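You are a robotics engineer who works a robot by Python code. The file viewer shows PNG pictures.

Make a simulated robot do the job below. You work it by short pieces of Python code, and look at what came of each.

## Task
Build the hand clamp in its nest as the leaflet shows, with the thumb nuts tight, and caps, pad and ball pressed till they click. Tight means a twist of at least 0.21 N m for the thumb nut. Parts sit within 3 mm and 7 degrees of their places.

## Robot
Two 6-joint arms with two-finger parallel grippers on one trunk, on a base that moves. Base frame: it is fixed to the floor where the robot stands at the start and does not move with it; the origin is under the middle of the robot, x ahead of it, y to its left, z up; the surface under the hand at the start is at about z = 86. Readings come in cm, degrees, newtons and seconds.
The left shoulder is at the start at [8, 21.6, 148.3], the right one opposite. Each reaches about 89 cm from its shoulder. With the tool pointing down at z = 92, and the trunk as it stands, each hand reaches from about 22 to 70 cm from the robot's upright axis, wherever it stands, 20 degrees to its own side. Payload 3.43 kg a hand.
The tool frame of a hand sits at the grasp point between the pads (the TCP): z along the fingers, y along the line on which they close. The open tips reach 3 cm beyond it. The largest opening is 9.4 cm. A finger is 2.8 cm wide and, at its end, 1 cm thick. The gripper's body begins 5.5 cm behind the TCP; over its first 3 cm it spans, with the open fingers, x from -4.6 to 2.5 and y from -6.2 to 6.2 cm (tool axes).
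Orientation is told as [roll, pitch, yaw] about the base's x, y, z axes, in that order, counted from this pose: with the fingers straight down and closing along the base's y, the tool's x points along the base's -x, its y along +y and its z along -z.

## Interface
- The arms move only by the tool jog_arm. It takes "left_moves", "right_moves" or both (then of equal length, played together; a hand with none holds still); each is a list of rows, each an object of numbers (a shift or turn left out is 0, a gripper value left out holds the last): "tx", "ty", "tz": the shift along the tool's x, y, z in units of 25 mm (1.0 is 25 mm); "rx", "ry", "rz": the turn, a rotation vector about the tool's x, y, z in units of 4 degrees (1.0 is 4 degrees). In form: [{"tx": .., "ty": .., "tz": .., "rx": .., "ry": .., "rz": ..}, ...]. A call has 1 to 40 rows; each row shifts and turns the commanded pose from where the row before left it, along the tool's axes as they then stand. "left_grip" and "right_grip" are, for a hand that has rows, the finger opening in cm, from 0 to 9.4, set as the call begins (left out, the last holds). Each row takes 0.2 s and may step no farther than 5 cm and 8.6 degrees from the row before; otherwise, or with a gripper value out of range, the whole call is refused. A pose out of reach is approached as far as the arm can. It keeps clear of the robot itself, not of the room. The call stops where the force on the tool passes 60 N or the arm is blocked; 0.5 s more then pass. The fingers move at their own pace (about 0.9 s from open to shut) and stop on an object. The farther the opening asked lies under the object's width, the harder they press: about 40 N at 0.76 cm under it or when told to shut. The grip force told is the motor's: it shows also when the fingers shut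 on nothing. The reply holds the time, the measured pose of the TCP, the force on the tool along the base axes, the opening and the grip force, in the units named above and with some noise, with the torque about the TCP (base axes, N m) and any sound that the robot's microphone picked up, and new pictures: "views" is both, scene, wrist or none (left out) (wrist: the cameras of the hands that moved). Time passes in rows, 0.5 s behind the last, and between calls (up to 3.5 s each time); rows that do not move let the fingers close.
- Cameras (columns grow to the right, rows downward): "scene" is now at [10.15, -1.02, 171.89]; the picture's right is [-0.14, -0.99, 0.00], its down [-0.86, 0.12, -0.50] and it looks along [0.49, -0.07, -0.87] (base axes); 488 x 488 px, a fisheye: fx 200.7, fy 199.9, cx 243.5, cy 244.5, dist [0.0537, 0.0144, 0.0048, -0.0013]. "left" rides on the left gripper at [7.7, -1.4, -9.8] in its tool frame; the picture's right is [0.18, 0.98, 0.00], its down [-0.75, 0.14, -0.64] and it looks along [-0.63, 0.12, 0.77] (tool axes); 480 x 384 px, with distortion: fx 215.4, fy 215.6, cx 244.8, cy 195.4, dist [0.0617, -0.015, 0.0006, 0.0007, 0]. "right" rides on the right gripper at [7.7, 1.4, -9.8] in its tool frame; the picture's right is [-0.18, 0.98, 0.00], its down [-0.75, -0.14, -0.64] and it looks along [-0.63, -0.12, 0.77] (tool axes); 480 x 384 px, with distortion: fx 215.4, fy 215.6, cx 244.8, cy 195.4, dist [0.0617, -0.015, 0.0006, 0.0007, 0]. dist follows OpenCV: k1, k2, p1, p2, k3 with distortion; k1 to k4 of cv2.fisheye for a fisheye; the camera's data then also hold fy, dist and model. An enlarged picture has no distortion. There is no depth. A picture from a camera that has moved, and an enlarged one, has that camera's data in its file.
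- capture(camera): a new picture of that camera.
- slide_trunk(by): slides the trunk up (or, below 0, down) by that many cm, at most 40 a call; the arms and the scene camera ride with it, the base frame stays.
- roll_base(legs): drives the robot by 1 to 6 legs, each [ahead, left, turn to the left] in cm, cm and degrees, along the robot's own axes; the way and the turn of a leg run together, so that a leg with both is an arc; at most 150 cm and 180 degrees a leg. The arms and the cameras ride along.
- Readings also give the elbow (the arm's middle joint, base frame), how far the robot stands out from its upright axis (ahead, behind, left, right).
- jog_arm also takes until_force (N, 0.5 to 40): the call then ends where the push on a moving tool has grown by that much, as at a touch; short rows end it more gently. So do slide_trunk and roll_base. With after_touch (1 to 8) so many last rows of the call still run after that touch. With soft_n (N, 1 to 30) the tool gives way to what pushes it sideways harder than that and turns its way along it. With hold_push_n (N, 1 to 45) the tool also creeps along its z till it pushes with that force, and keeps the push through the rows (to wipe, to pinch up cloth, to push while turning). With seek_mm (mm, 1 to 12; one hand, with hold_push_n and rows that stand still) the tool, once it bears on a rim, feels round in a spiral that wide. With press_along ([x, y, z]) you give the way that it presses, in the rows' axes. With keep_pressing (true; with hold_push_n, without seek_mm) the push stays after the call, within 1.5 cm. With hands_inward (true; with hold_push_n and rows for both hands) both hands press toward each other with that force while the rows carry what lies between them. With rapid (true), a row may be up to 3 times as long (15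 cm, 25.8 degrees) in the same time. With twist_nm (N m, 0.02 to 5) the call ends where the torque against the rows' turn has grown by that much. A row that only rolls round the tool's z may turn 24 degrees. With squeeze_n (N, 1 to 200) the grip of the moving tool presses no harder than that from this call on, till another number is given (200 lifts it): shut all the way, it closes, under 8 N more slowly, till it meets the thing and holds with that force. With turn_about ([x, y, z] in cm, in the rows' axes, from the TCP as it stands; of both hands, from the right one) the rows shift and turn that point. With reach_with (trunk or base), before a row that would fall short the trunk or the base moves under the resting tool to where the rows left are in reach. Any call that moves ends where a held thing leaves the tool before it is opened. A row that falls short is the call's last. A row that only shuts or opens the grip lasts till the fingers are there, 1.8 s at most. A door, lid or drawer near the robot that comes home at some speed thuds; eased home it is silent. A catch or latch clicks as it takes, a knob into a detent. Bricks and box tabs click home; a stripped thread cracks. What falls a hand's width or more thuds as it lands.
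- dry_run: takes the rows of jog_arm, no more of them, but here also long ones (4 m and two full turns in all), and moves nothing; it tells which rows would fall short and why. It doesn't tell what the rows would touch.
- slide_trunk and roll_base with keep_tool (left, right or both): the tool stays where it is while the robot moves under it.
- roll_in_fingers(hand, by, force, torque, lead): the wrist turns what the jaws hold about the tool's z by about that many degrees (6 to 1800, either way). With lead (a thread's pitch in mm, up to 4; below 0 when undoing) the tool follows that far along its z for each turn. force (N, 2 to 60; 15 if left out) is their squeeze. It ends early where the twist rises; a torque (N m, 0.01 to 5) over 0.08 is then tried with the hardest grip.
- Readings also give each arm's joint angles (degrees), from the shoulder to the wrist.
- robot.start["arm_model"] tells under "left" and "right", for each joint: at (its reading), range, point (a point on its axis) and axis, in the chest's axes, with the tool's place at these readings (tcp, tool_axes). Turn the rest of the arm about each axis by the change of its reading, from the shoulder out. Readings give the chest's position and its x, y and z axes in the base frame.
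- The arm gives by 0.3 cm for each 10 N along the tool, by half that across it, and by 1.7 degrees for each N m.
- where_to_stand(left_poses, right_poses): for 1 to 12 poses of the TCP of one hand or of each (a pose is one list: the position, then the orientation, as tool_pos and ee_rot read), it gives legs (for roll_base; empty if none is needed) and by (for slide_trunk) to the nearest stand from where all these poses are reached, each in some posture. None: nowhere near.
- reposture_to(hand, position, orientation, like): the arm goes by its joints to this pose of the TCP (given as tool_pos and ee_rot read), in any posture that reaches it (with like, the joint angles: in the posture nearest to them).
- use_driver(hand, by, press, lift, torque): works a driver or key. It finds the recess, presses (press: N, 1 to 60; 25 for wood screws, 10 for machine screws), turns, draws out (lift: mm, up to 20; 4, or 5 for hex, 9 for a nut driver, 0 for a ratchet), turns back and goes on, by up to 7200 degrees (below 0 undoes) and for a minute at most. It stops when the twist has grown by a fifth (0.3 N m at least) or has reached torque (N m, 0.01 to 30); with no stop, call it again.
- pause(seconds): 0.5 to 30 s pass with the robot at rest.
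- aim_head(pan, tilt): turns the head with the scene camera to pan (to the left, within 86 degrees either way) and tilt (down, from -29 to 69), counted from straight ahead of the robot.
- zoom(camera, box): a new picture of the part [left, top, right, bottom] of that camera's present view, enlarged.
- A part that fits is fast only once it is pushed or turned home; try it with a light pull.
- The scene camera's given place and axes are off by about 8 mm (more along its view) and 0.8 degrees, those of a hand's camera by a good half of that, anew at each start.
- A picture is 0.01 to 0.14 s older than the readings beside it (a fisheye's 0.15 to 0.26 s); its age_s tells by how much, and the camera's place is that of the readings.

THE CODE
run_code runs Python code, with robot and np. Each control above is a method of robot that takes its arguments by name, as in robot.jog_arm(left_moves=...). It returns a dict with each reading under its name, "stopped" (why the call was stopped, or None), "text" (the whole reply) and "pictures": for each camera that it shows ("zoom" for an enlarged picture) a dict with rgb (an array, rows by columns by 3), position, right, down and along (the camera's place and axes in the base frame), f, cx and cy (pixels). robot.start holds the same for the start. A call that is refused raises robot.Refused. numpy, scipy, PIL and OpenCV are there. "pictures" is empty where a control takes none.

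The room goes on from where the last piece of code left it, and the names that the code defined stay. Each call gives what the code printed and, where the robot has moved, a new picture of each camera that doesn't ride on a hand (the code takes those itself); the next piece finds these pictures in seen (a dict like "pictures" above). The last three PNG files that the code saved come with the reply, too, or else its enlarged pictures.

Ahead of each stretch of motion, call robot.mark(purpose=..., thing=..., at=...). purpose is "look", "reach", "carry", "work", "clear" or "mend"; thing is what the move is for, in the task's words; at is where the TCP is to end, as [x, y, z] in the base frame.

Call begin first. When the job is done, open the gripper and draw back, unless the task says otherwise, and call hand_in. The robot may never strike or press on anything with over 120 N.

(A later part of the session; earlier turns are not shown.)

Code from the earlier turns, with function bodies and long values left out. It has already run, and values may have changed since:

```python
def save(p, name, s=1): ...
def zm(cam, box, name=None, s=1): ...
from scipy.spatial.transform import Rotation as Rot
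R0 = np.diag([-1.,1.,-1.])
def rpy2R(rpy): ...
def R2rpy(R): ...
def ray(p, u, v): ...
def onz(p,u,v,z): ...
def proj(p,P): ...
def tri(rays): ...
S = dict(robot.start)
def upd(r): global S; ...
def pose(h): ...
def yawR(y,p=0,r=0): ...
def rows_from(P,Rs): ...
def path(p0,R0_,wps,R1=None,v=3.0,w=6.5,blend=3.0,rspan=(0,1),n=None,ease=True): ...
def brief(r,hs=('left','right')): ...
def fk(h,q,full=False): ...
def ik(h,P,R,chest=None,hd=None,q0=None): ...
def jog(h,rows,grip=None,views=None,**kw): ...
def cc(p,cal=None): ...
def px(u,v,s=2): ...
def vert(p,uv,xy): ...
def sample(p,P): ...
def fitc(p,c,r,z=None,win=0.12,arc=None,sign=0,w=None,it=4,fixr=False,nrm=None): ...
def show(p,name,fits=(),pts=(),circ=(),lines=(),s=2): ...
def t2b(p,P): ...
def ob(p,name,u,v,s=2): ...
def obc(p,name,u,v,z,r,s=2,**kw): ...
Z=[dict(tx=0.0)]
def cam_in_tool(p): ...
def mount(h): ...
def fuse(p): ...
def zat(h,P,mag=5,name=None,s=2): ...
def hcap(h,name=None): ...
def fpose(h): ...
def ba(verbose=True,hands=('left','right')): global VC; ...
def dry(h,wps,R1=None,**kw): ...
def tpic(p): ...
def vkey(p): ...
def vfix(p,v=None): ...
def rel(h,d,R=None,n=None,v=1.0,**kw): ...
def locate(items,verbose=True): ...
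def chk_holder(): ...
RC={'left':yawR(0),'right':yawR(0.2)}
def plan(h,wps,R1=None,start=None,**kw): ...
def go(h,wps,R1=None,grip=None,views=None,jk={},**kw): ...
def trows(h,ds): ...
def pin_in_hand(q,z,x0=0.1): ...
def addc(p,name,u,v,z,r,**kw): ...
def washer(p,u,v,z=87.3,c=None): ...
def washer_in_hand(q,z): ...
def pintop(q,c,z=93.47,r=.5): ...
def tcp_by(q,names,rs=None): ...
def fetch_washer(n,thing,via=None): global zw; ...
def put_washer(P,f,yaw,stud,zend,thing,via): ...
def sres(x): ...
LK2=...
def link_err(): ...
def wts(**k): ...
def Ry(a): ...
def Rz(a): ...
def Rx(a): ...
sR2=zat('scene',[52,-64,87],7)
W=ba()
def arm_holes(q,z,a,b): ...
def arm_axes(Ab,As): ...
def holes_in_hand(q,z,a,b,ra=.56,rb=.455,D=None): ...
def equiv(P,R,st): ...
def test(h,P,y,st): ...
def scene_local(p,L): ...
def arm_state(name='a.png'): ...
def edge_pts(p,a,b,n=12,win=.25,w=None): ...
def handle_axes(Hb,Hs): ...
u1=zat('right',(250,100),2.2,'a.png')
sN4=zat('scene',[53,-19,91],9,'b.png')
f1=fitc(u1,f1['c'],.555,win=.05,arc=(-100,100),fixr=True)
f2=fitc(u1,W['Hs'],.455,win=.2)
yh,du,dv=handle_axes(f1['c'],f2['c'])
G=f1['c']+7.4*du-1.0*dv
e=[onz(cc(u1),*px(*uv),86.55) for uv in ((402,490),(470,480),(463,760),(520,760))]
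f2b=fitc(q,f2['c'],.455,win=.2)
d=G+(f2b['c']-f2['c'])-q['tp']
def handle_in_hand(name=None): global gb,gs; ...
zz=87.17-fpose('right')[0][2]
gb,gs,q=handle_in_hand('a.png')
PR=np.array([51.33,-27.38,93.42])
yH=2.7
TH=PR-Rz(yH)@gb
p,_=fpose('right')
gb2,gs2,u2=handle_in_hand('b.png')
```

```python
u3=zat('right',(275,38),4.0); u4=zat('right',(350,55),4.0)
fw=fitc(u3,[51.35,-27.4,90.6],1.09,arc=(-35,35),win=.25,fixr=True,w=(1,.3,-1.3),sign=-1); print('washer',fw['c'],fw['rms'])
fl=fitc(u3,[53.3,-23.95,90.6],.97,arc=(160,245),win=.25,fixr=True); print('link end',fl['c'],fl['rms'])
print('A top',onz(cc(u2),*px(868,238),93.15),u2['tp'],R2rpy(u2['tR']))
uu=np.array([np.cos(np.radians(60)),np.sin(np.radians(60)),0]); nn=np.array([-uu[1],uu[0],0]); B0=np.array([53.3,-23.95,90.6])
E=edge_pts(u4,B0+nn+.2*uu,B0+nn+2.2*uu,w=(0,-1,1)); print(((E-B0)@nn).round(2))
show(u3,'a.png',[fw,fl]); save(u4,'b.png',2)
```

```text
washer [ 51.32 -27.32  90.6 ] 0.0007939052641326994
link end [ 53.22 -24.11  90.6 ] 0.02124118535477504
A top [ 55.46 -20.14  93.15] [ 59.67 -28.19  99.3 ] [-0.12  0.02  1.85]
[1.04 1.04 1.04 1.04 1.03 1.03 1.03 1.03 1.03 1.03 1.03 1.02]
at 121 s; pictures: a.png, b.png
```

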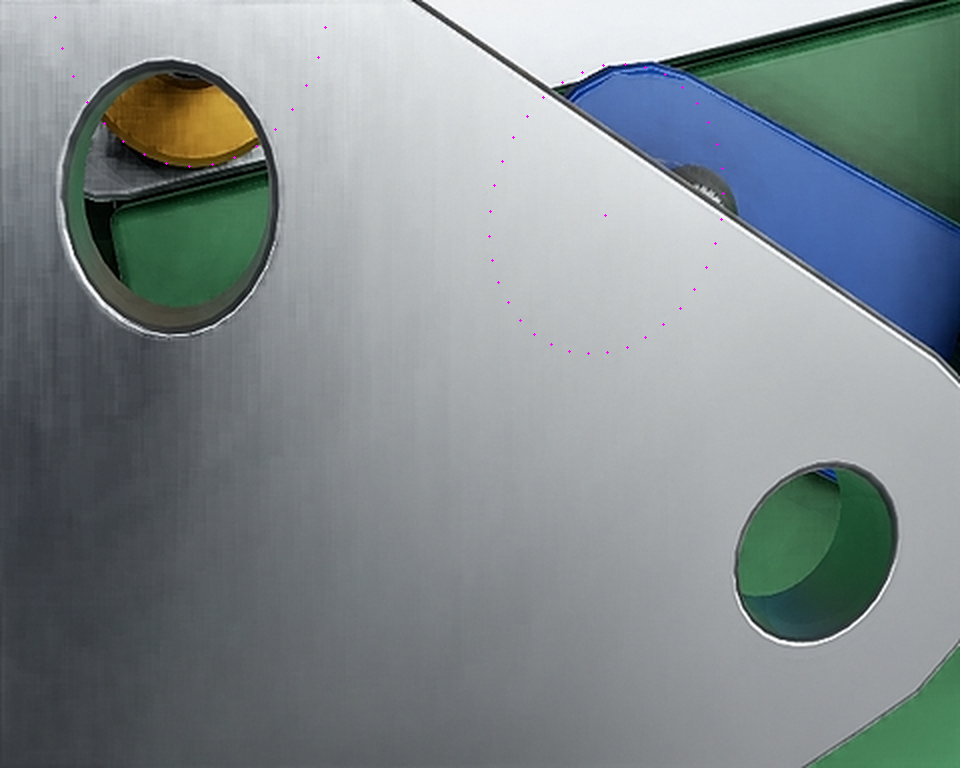

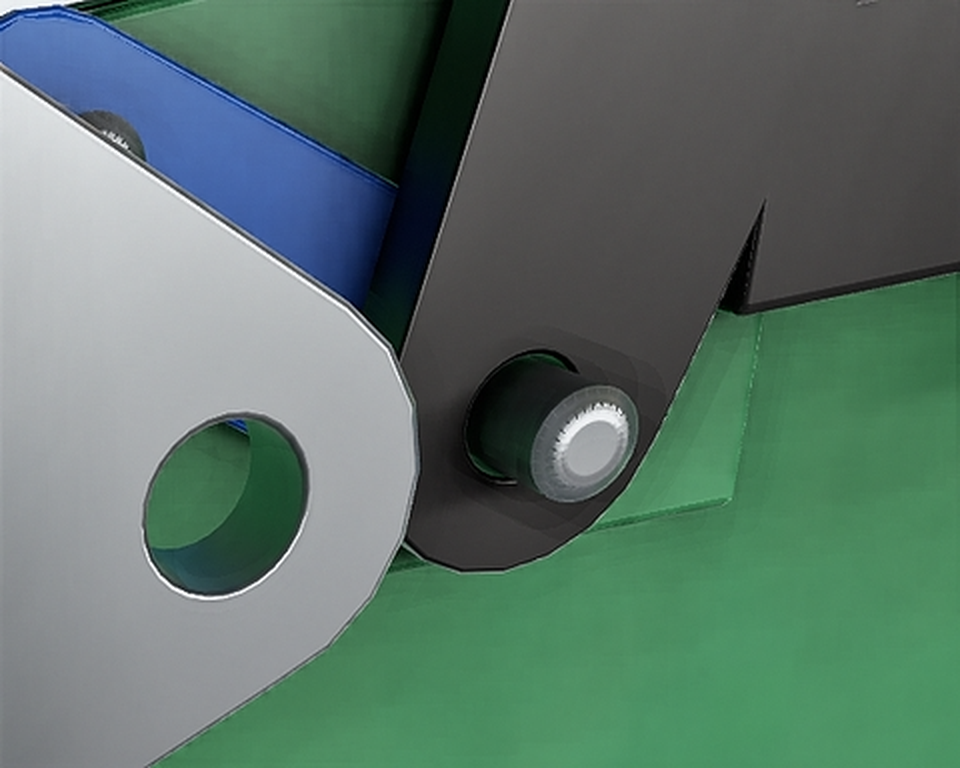

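```python
PB=np.array([53.26,-23.97,93.15]); PA=np.array([55.47,-20.13,93.15]); aimH=np.array([51.28,-27.40])
RC['right']=yawR(1.85); yH=3.2
T=np.r_[aimH,0]-Rz(yH)@gb; T[2]=96.95
r=go('right',[[T[0],T[1],98],T],yawR(yH),start=u2['tp'],n=5,blend=.8)
def handle_state():
    q=zat('right',(290,60),2.4); f=fitc(q,PA,.22,win=.25,it=2,sign=-1); f=fitc(q,f['c'],.22,win=.06,sign=-1); print('A',f['c'],round(f['r'],2))
    T=lambda x:q['tp']+q['tR']@R0@x; print('tcp',q['tp'],R2rpy(q['tR']),'holes',T(gb),T(gs))
    show(q,'a.png',[f],circ=[(PR,.35),(PB,.22)]); return q,T(gb),T(gs),f
q,Hb_,Hs_,f=handle_state()
```

```text
right [58.62, -28.05, 96.79] [0.3, 0.0, 3.5] F [0.5, -0.5, -3.5] T [-0.05, -0.1, -0.01] w 1.12 g 39.9
t 122.3 stopped: None ["right joints allow a turn about the tool's z of: [150.0, -190.0]"]
A [ 55.45 -20.11  93.15] 0.27
tcp [ 58.49 -28.    96.83] [0.23 0.02 3.52] holes [ 51.15 -27.44  94.97] [ 53.22 -23.93  94.98]
at 122 s; pictures: scene, a.png
```

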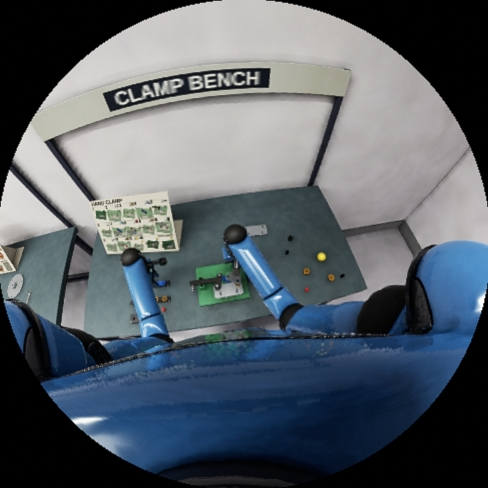

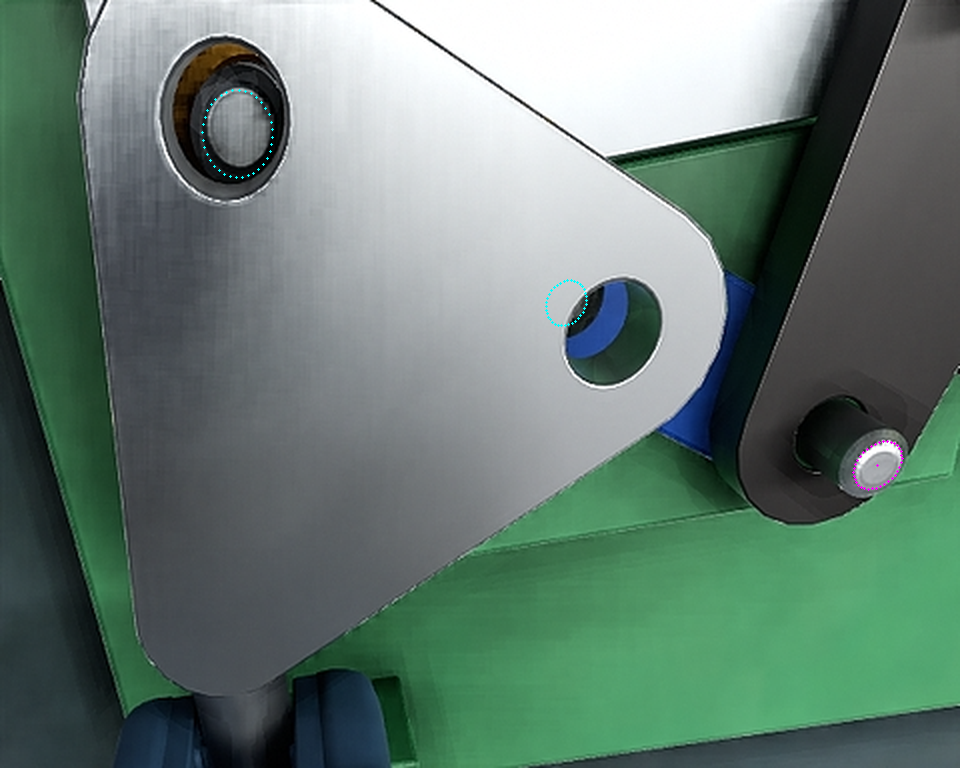

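```python
RC['right']=yawR(3.5)
rows=trows('right',[[.11,.02,-.15]]+[[0,0,-.2]]*6+[[0,0,-.3]]*8); rows[0]['rz']=0.08
r=jog('right',rows,until_force=6); RC['right']=yawR(3.2)
q,Hb_,Hs_,f=handle_state()
```

```text
right [58.81, -28.02, 93.7] [0.2, 0.0, 3.5] F [0.5, -1.3, -2.2] T [-0.05, -0.13, -0.05] w 1.12 g 40.0
t 125.9 stopped: stopped in row 15 (right hand): the force on the tool changed by as much as was asked; the commanded pose now lies on the row's line, as far along as the tool got ["right joints allow a turn about the tool's z of: [150.0, -190.0]", "stopped in row 15 (right hand): the force on the tool changed by as much as was asked; the commanded pose now lies on the row's line, as far along as the tool got"]
A [ 54.98 -20.16  93.15] 0.14
tcp [ 58.64 -27.87  93.66] [0.27 0.07 3.47] holes [ 51.3 -27.3  91.8] [ 53.37 -23.79  91.81]
at 126 s; pictures: scene, a.png
```

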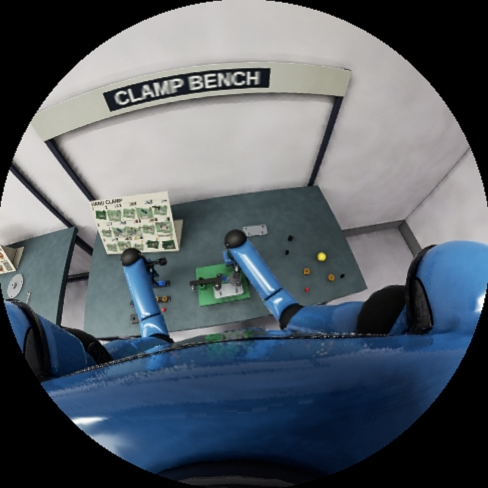

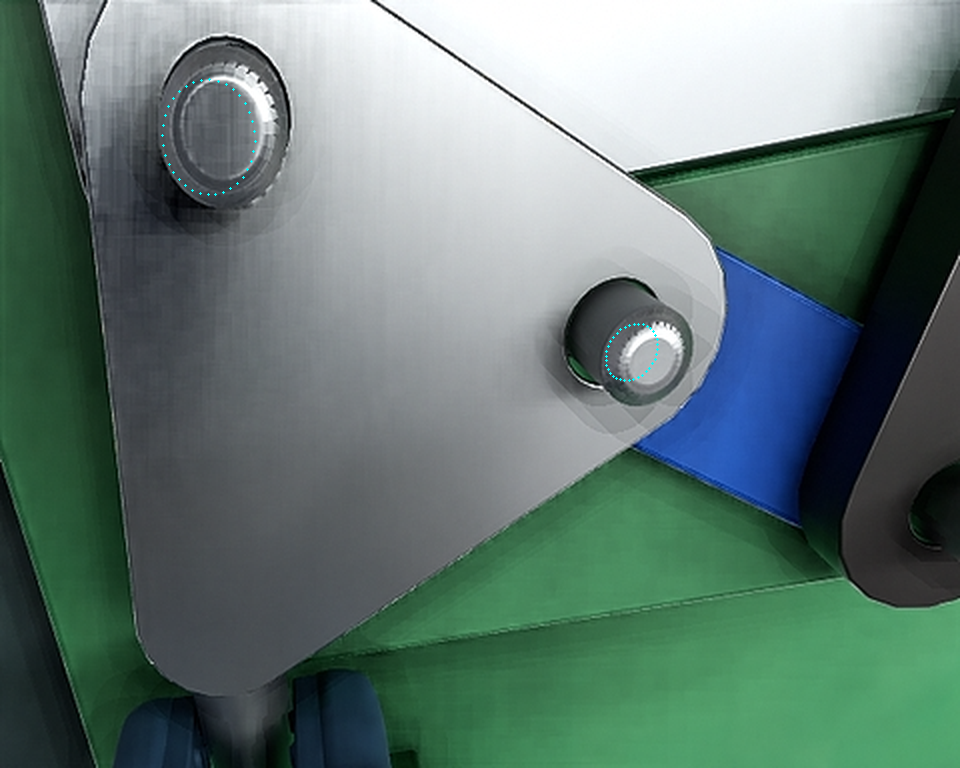

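```python
def sync(h,wt=.6):
    R=fpose(h)[1]; RC[h]=Rot.from_matrix(np.array([RC[h],R])).mean(weights=[1-wt,wt]).as_matrix()
robot.mark(purpose='clear',thing='handle',at=[58.7,-28,98.5])
r=jog('right',Z,grip=3.0)
c2=onz(cc(sR2),*px(351,662),87.5); print('cap2',c2)
t3b=zat('left',(245,140),3.5)
fs=[fitc(t3b,np.r_[x[:2],87.37],.44,win=.25,it=2) for x in LK2]; fs=[fitc(t3b,f['c'],.44,win=.06) for f in fs]; print([(f['c'],round(f['r'],3),round(f['rms'],3)) for f in fs],np.linalg.norm(fs[0]['c']-fs[1]['c']))
LK2=[f['c'] for f in fs]; lk=(LK2[0]+LK2[1])/2; lka=np.degrees(np.arctan2(*(LK2[1]-LK2[0])[1::-1])); print(lk,lka,t3b['tp'])
sync('left'); sync('right'); p,_=fpose('right'); n=14
rr=plan('right',[[p[0],p[1],99],[46.5,-52,97],[c2[0],c2[1],92.5]],yawR(0),n=n,blend=3)
rl=Z*(n-5)+plan('left',[[lk[0],lk[1],90.9]],yawR(lka),n=5,start=t3b['tp'])
d=robot.dry_run(left_moves=rl,right_moves=rr)['text']; print(d); assert 'every row' in d
robot.mark(purpose='reach',thing='plain link',at=[lk[0],lk[1],89.85])
r=upd(robot.jog_arm(left_moves=rl,right_moves=rr,right_grip=3.2)); brief(r); RC['left']=yawR(lka); RC['right']=yawR(0)
v1_=zat('left',(245,160),3.5,'a.png'); v2_=zat('right',(245,155),4,'b.png'); sN5=zat('scene',[56,-22,91],8,'c.png')
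```

```text
right [58.56, -27.96, 93.62] [0.2, 0.1, 3.5] F [-0.5, -0.2, 0.5] T [0.0, 0.02, 0.0] w 3.02 g 0.0
t 126.7 stopped: None ["right joints allow a turn about the tool's z of: [150.0, -190.0]"]
cap2 [ 44.82 -57.4   87.5 ]
[(array([56.84,  6.43, 87.37]), np.float64(0.459), 0.004), (array([56.64, 10.89, 87.37]), np.float64(0.46), 0.004)] 4.4680832214794854
[56.74  8.66 87.37] 92.48233205862266 [56.8   8.47 94.  ]
every row is in reach
left [56.77, 8.73, 90.87] [-0.2, -0.1, 92.7] F [-0.4, 1.4, -0.7] T [-0.02, 0.01, -0.01] w 3.31 g 0.0
right [44.95, -57.32, 92.71] [-0.2, -0.2, -0.1] F [-0.2, 0.0, -0.4] T [-0.02, 0.0, -0.01] w 3.23 g 0.1
t 130.0 stopped: None ["left joints allow a turn about the tool's z of: [240.0, -90.0]", "right joints allow a turn about the tool's z of: [190.0, -140.0]"]
at 130 s; pictures: scene, a.png, b.png, c.png
```

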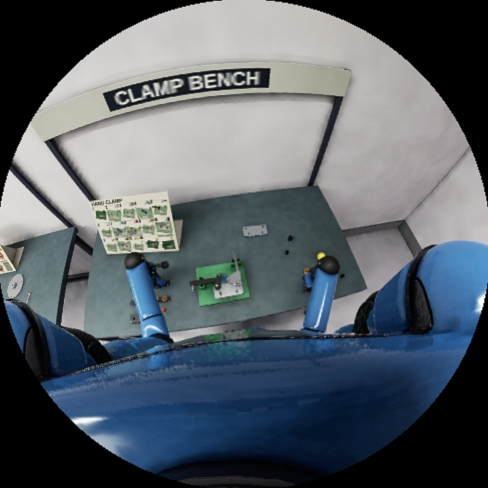

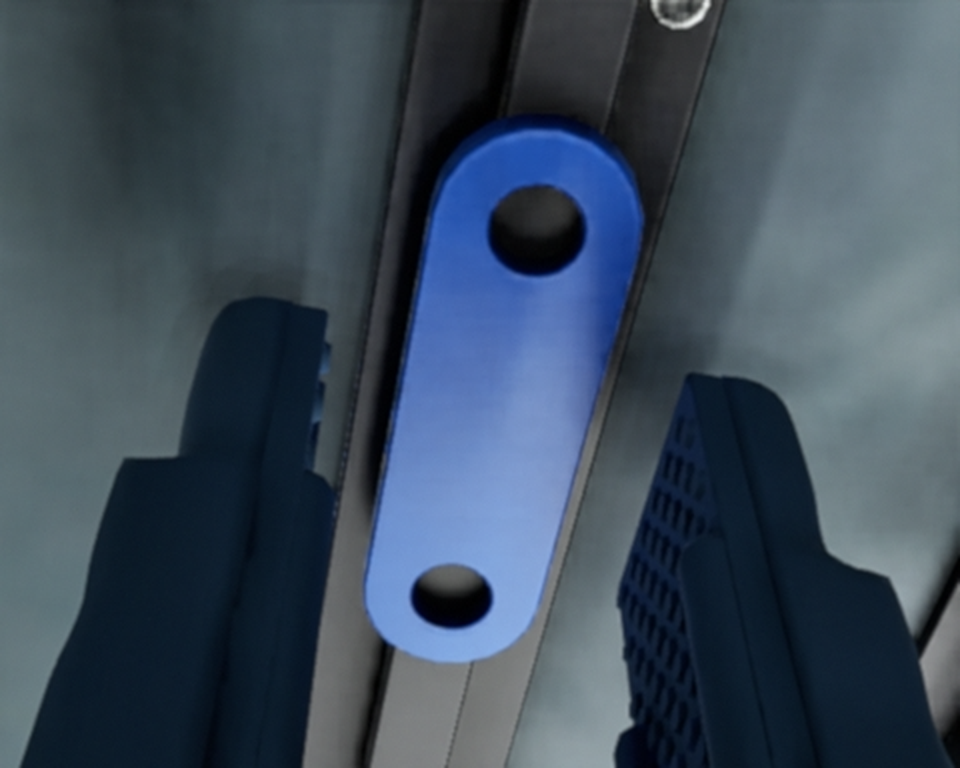

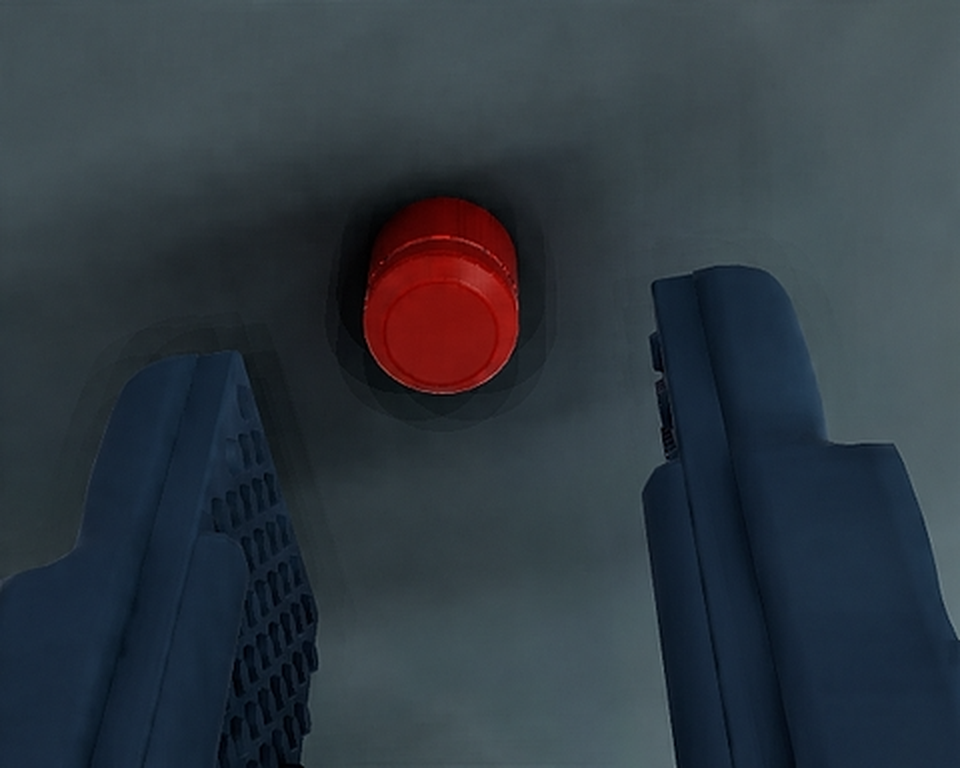

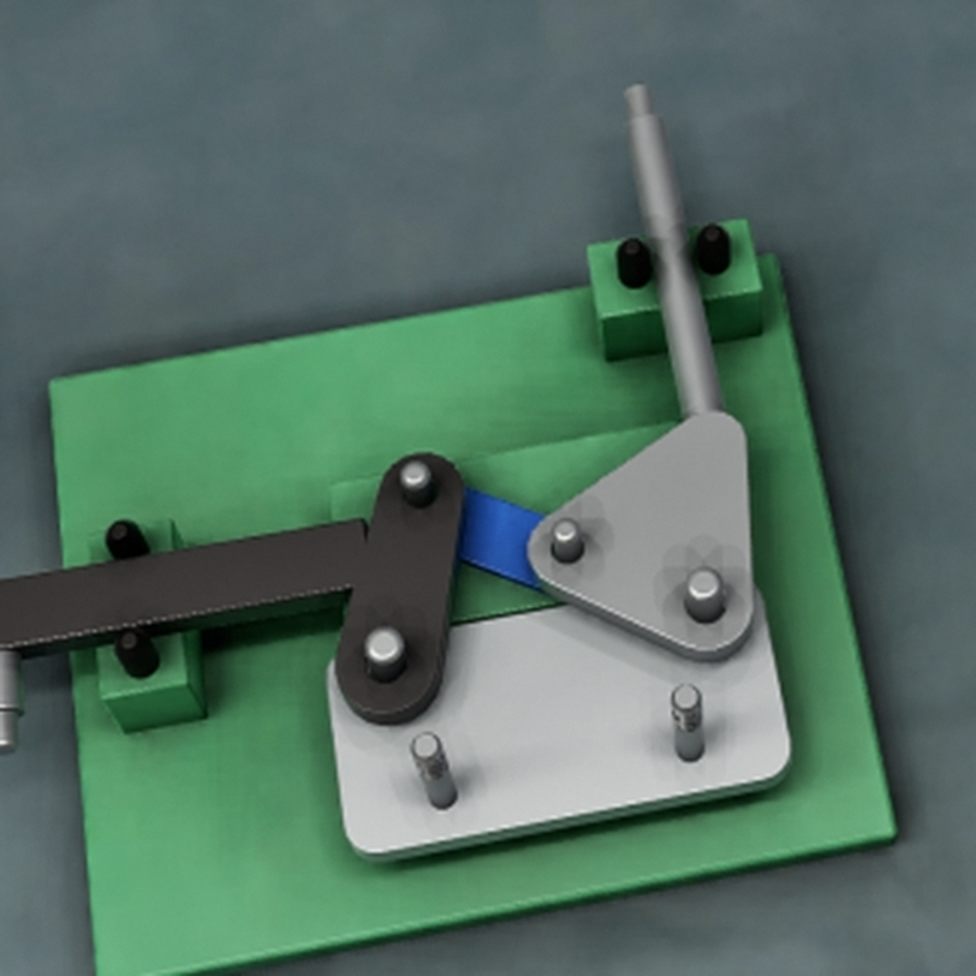

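```python
q=scene_local(sN5,dict(sL=(426,745),sR=(686,696),pa1=(128,640),pa2=(118,527),pb1=(632,245),pb2=(713,232)))
o=[onz(q,*px(*uv),z) for uv,z in (((415,472),93.15),((566,530),93.15),((382,642),93.42),((705,582),93.42))]; print(o); PA,PB,PL,PR=o
fs=[fitc(v1_,x,.46,win=.2,it=2) for x in LK2]; fs=[fitc(v1_,f['c'],.46,win=.06) for f in fs]; c=(fs[0]['c']+fs[1]['c'])/2; print(c,np.linalg.norm(fs[0]['c']-fs[1]['c']),v1_['tp'])
d=np.r_[c[:2],89.87]-v1_['tp']
r=jog('left',trows('left',[[d[0]/2,d[1]/2,d[2]/3]]*2+[[0,0,d[2]/3]]))
r=jog('left',Z,grip=0.0,squeeze_n=20)
q=zat('left',(245,175),3.5); zz=87.37-q['tp'][2]; print(q['tp'])
f1,f2=holes_in_hand(q,zz,[-2.23,0],[2.23,0],.46,.46); show(tpic(q),'a.png',[f1,f2]); lB,lA=f1['c'],f2['c']
```

```text
res [0.03 0.01 0.04 0.05 0.02 0.02]
[array([ 55.61, -20.09,  93.15]), array([ 53.39, -23.95,  93.15]), array([ 50.92, -18.85,  93.42]), array([ 51.33, -27.44,  93.42])]
[56.68  8.69 87.37] 4.4552173111023725 [56.71  8.77 90.9 ]
left [56.68, 8.72, 89.83] [-0.2, -0.1, 92.7] F [1.0, -0.9, -0.3] T [-0.01, 0.05, 0.0] w 3.31 g 0.0
t 131.1 stopped: None ["left joints allow a turn about the tool's z of: [240.0, -90.0]"]
left [56.7, 8.72, 89.85] [-0.2, -0.1, 92.7] F [-0.5, 0.2, 0.5] T [0.03, 0.01, 0.01] w 1.93 g 17.8
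t 132.9 stopped: None ["left joints allow a turn about the tool's z of: [240.0, -90.0]"]
[56.67  8.69 89.88]
in hand [-2.19  0.01 -2.51] [ 2.28 -0.   -2.51] 0.461 0.457 4.472 0.004 0.008
at 133 s; pictures: scene, a.png
```

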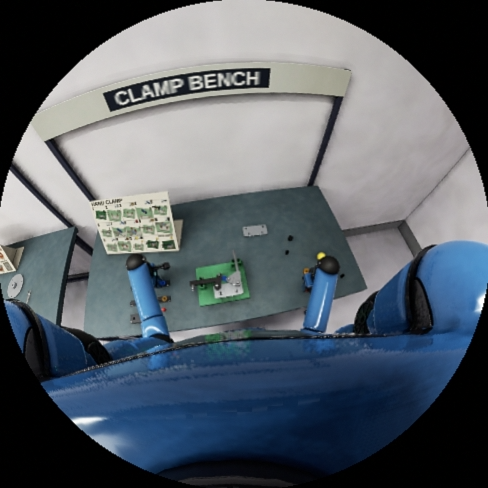

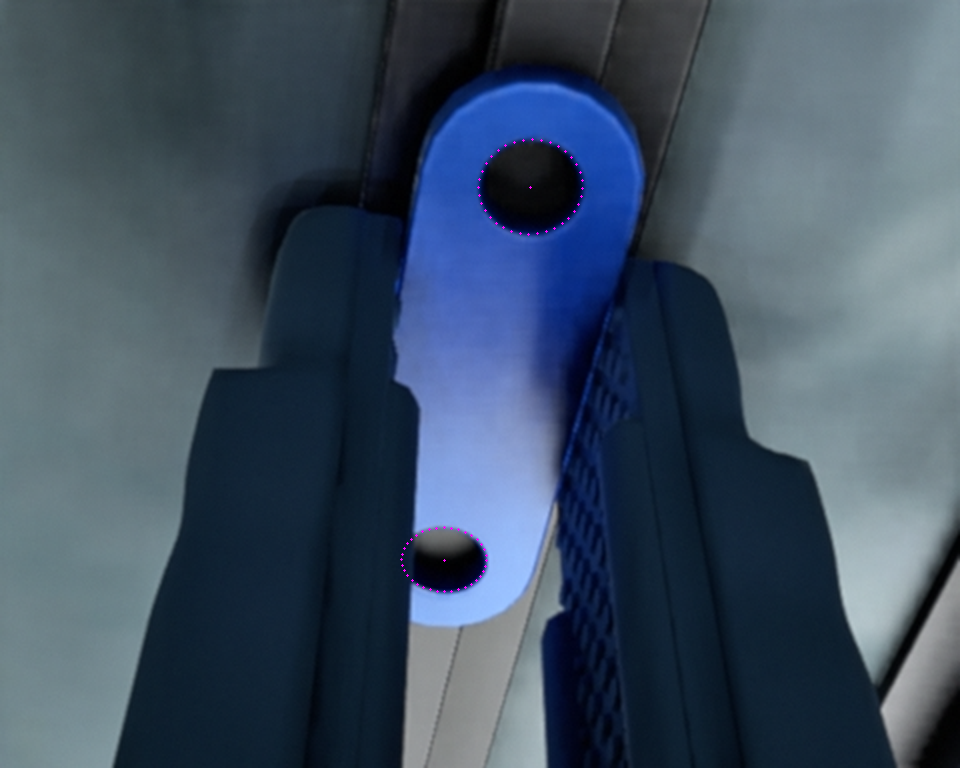

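```python
yl=np.degrees(np.arctan2(*(PA-PB)[1::-1]))-np.degrees(np.arctan2(*(lA-lB)[1::-1])); T=(PA+PB)/2-Rz(yl)@((lA+lB)/2); T[2]=97.1; print(yl,T)
robot.mark(purpose='carry',thing='plain link',at=[T[0],T[1],94.8])
sync('left'); p,_=fpose('left')
r=go('left',[[p[0],p[1],95],[55,-14,98.8],T],yawR(yl),v=3.8,w=8,blend=4,rspan=(.05,.9))
def link2_state():
    q=zat('left',(305,140),2.2); qq=tcp_by(q,['sR','sL']); A_=qq['tp']+qq['tR']@R0@lA; B_=qq['tp']+qq['tR']@R0@lB
    d=((PA+PB)-(A_+B_))/2; print('tcp',q['tp'],qq['tp'],R2rpy(qq['tR']),'A',A_,'B',B_,'d',d,'dA',PA-A_,'dB',PB-B_); show(qq,'a.png',circ=[(W['sR'],.3),(W['sL'],.3),(PB,.22),(PA,.22),(PL,.35),(PR,.35)]); return d,qq,A_,B_
d,qq,A_,B_=link2_state()
```

```text
60.154901785091646 [ 54.48 -22.06  97.1 ]
left [54.55, -22.38, 97.15] [0.0, -0.1, 60.3] F [-0.6, 0.1, 1.1] T [-0.01, 0.0, -0.03] w 1.93 g 18.0
t 135.8 stopped: None ["left joints allow a turn about the tool's z of: [260.0, -80.0]"]
tcp [ 54.56 -22.37  97.08] [ 54.49 -22.35  97.14] [-0.02 -0.08 60.21] A [ 55.62 -20.37  94.62] B [ 53.4  -24.24  94.62] d [-0.01  0.28 -1.47] dA [-0.02  0.27 -1.47] dB [-0.01  0.29 -1.47]
at 136 s; pictures: scene, a.png
```

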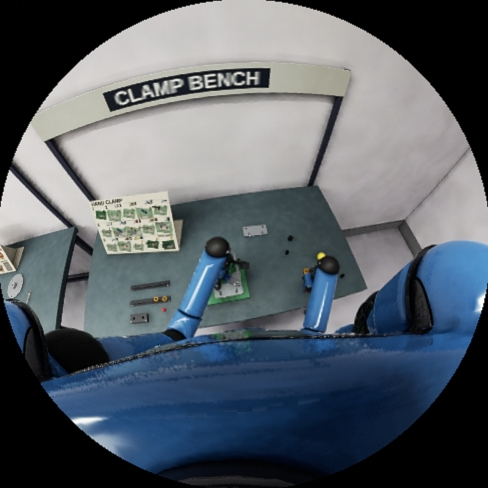

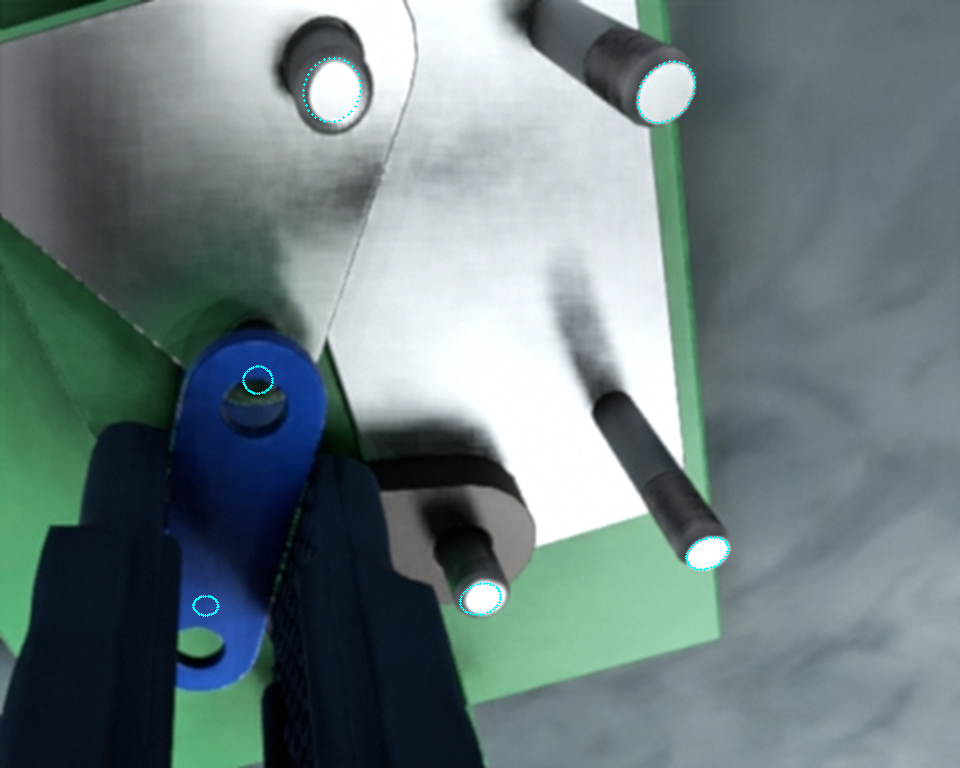

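```python
r=jog('left',trows('left',[[d[0]/2,d[1]/2,-.35]]*2))
d,qq,A_,B_=link2_state()
if np.hypot(*d[:2])<0.16:
    n=int(np.ceil((qq['tp'][2]-94.6)/.25))
    r=jog('left',trows('left',[[d[0],d[1],-.15]]+[[0,0,-.25]]*n),until_force=4)
    q=zat('left',(265,165),2.8,'b.png'); print(q['tp'])
```

```text
left [54.51, -21.86, 96.3] [0.0, 0.0, 60.3] F [-0.5, -0.2, -0.8] T [-0.04, -0.01, 0.0] w 1.93 g 18.4
t 136.5 stopped: None ["left joints allow a turn about the tool's z of: [260.0, -80.0]"]
tcp [ 54.48 -21.84  96.32] [ 54.48 -21.94  96.36] [ 0.03 -0.04 60.23] A [ 55.61 -19.96  93.85] B [ 53.39 -23.84  93.84] d [ 0.   -0.13 -0.7 ] dA [-0.   -0.14 -0.7 ] dB [ 0.   -0.12 -0.69]
left [54.62, -22.11, 94.79] [0.0, 0.0, 60.3] F [-0.3, -0.2, 0.9] T [0.02, 0.02, -0.02] w 1.93 g 18.2
t 138.7 stopped: stopped in row 9 (left hand): the force on the tool changed by as much as was asked; the commanded pose now lies on the row's line, as far along as the tool got ["left joints allow a turn about the tool's z of: [260.0, -80.0]", "stopped in row 9 (left hand): the force on the tool changed by as much as was asked; the commanded pose now lies on the row's line, as far along as the tool got"]
[ 54.63 -22.07  94.83]
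at 139 s; pictures: scene, a.png, b.png
```

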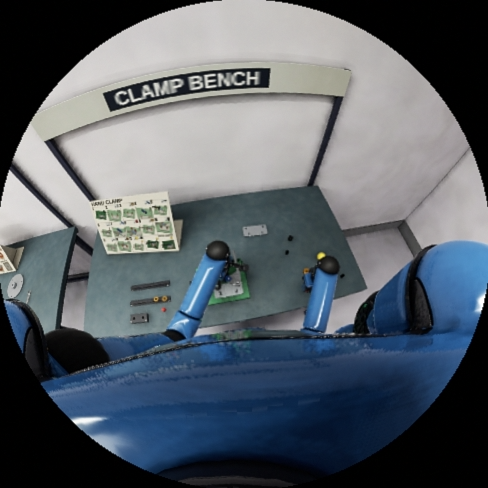

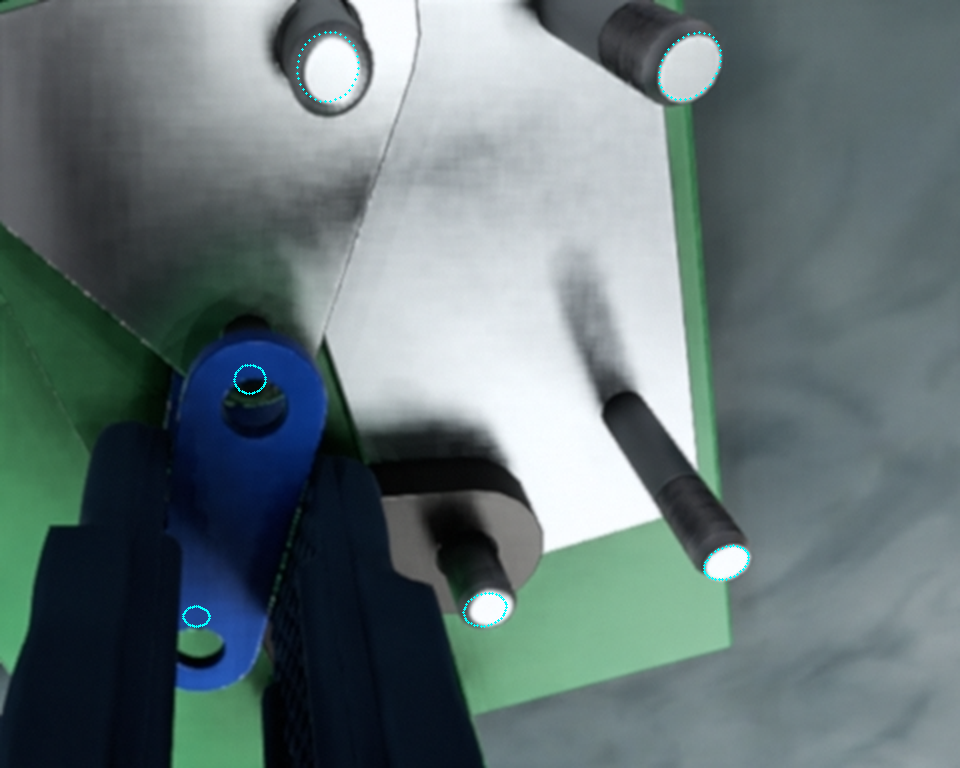

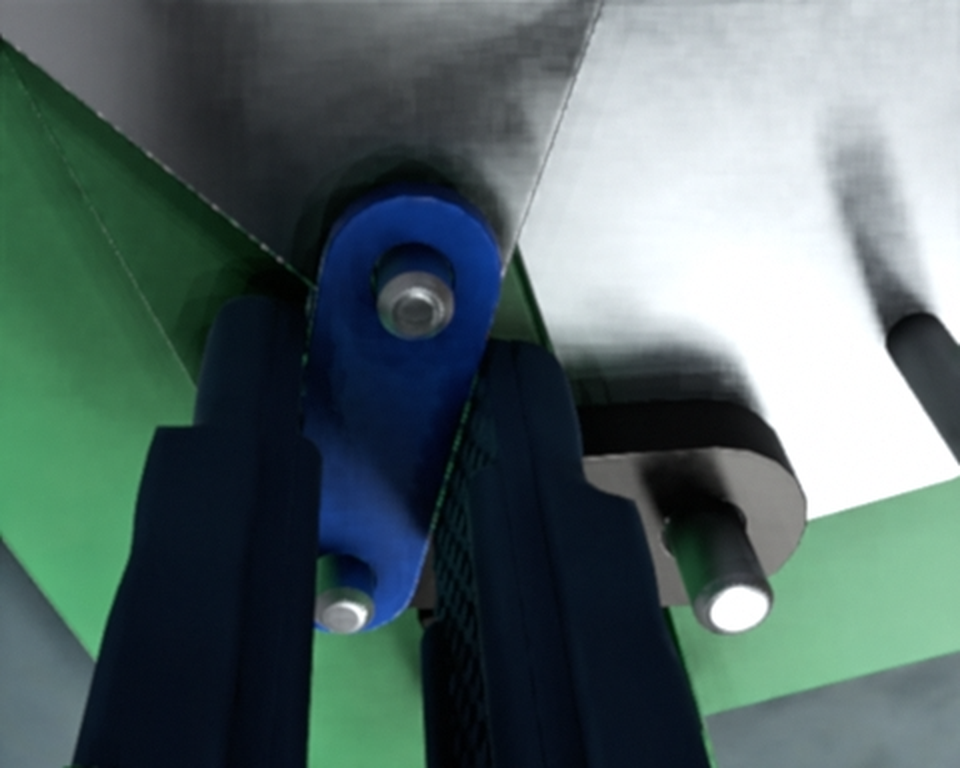

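```python
def cap_top(q,c,z,r=.66,win=.3):
    f=fitc(q,np.r_[c[:2],z],r,win=win,it=2,arc=None,w=(1,0,0)); f=fitc(q,f['c'],f['r'],win=.05,w=(1,0,0)); return f
def cyl_side(q,c,z0,z1,r,win=.25,w=None):
    """centre of an upright cylinder from its outline: near arc at the foot z0, far arc at the shoulder z1"""
    a=np.degrees(np.arctan2(*(np.array(c)[:2]-cc(q)['position'][:2])[::-1]))
    f0=fitc(q,np.r_[c[:2],z0],r,arc=(a+100,a+260),win=win,w=w,fixr=True); f1=fitc(q,np.r_[c[:2],z1],r,arc=(a-80,a+80),win=win,w=w,fixr=True); return f0,f1
q=v2_; a=fitc(q,onz(cc(q),*px(441,333),87.5),.66,win=.06); print('top',a['c'],a['r'],a['rms'])
for rr_ in (.88,.9,.93):
    f0,f1=cyl_side(q,a['c'],86.05,87.25,rr_,w=(1,-1,0)); print(rr_,f0['c'],round(f0['rms'],3),f1['c'],round(f1['rms'],3))
print([onz(cc(q),*px(*uv),87.2) for uv in ((363,318),(521,312))])
show(q,'a.png',[a,f0,f1]); print(W['cap1'],q['tp'])
```

```text
top [ 44.65 -57.59  87.5 ] 0.7262655623969332 0.007188240048689787
0.88 [ 44.88 -57.64  86.05] 0.029 [ 44.61 -57.57  87.25] 0.028
0.9 [ 44.9  -57.65  86.05] 0.038 [ 44.59 -57.57  87.25] 0.034
0.93 [ 44.93 -57.66  86.05] 0.049 [ 44.55 -57.59  87.25] 0.03
[array([ 44.58, -58.34,  87.2 ]), array([ 44.79, -56.83,  87.2 ])]
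[44.43  6.3  87.47] [ 44.81 -57.28  92.72]
at 139 s; pictures: a.png
```

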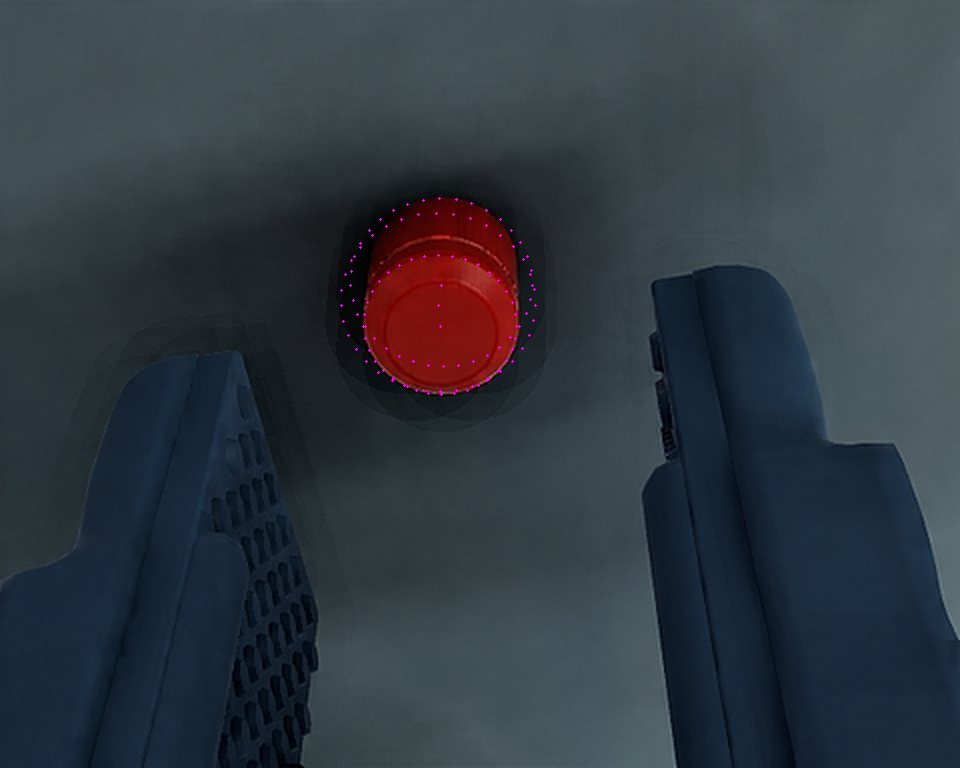

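```python
def cap_fit(q,c,zb=86.02,name=None):
    a=np.degrees(np.arctan2(*(np.array(c)[:2]-cc(q)['position'][:2])[::-1]))
    f0=fitc(q,np.r_[c[:2],zb+.03],.76,arc=(a+115,a+245),win=.3,w=(1,-1,0),sign=-1,fixr=True); f1=fitc(q,np.r_[c[:2],zb+1.22],.76,arc=(a-75,a+75),win=.3,w=(1,-1,0),sign=-1,fixr=True)
    print('cap',f0['c'],round(f0['rms'],3),f1['c'],round(f1['rms'],3))
    if name: show(q,name,[f0,f1])
    return np.r_[(f0['c']+f1['c'])[:2]/2,zb],f0,f1
c2,_,_=cap_fit(v2_,[44.73,-57.6])
robot.mark(purpose='clear',thing='plain link',at=[54.6,-22.1,98.5])
r=jog('left',trows('left',[[0,0,.15]])+Z*2,grip=3.1)
sync('left'); p,_=fpose('left'); n=14; c1=W['cap1']
rl=plan('left',[[p[0],p[1],99.3],[46.5,1,97.5],[c1[0],c1[1],91.8]],yawR(55),n=n,blend=3)
rr=Z*(n-5)+plan('right',[[c2[0],c2[1],90.9]],n=5,start=v2_['tp'])
d=robot.dry_run(left_moves=rl,right_moves=rr)['text']; print(d); assert 'every row' in d
robot.mark(purpose='reach',thing='red caps',at=[c1[0],c1[1],89.4])
r=upd(robot.jog_arm(left_moves=rl,right_moves=rr)); brief(r); RC['left']=yawR(55)
w1_=zat('left',(245,155),4); w2_=zat('right',(245,165),4); c1,_,_=cap_fit(w1_,c1,name='a.png'); c2,_,_=cap_fit(w2_,c2,name='b.png'); print(w1_['tp'],w2_['tp'])
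sN6=zat('scene',[56,-22,91],8,'c.png')
```

```text
cap [ 44.76 -57.61  86.05] 0.005 [ 44.74 -57.61  87.24] 0.004
left [54.45, -21.86, 94.9] [0.0, 0.0, 60.4] F [0.3, -1.0, -0.2] T [0.0, 0.02, -0.01] w 3.12 g 0.1
t 139.4 stopped: None ["left joints allow a turn about the tool's z of: [260.0, -80.0]"]
every row is in reach
left [44.6, 6.26, 91.61] [-0.3, 0.2, 55.0] F [-0.4, 0.4, -0.5] T [0.01, -0.01, 0.01] w 3.12 g 0.0
right [44.85, -57.72, 90.95] [-0.2, -0.2, -0.1] F [-0.1, 0.4, 1.3] T [-0.03, 0.01, 0.04] w 3.23 g 0.1
t 142.7 stopped: None ["left joints allow a turn about the tool's z of: [200.0, -130.0]", "right joints allow a turn about the tool's z of: [200.0, -140.0]"]
cap [44.46  6.33 86.05] 0.004 [44.45  6.32 87.24] 0.004
cap [ 44.8  -57.6   86.05] 0.004 [ 44.79 -57.6   87.24] 0.004
[44.63  6.25 91.64] [ 44.74 -57.59  90.9 ]
at 143 s; pictures: scene, a.png, b.png, c.png
```

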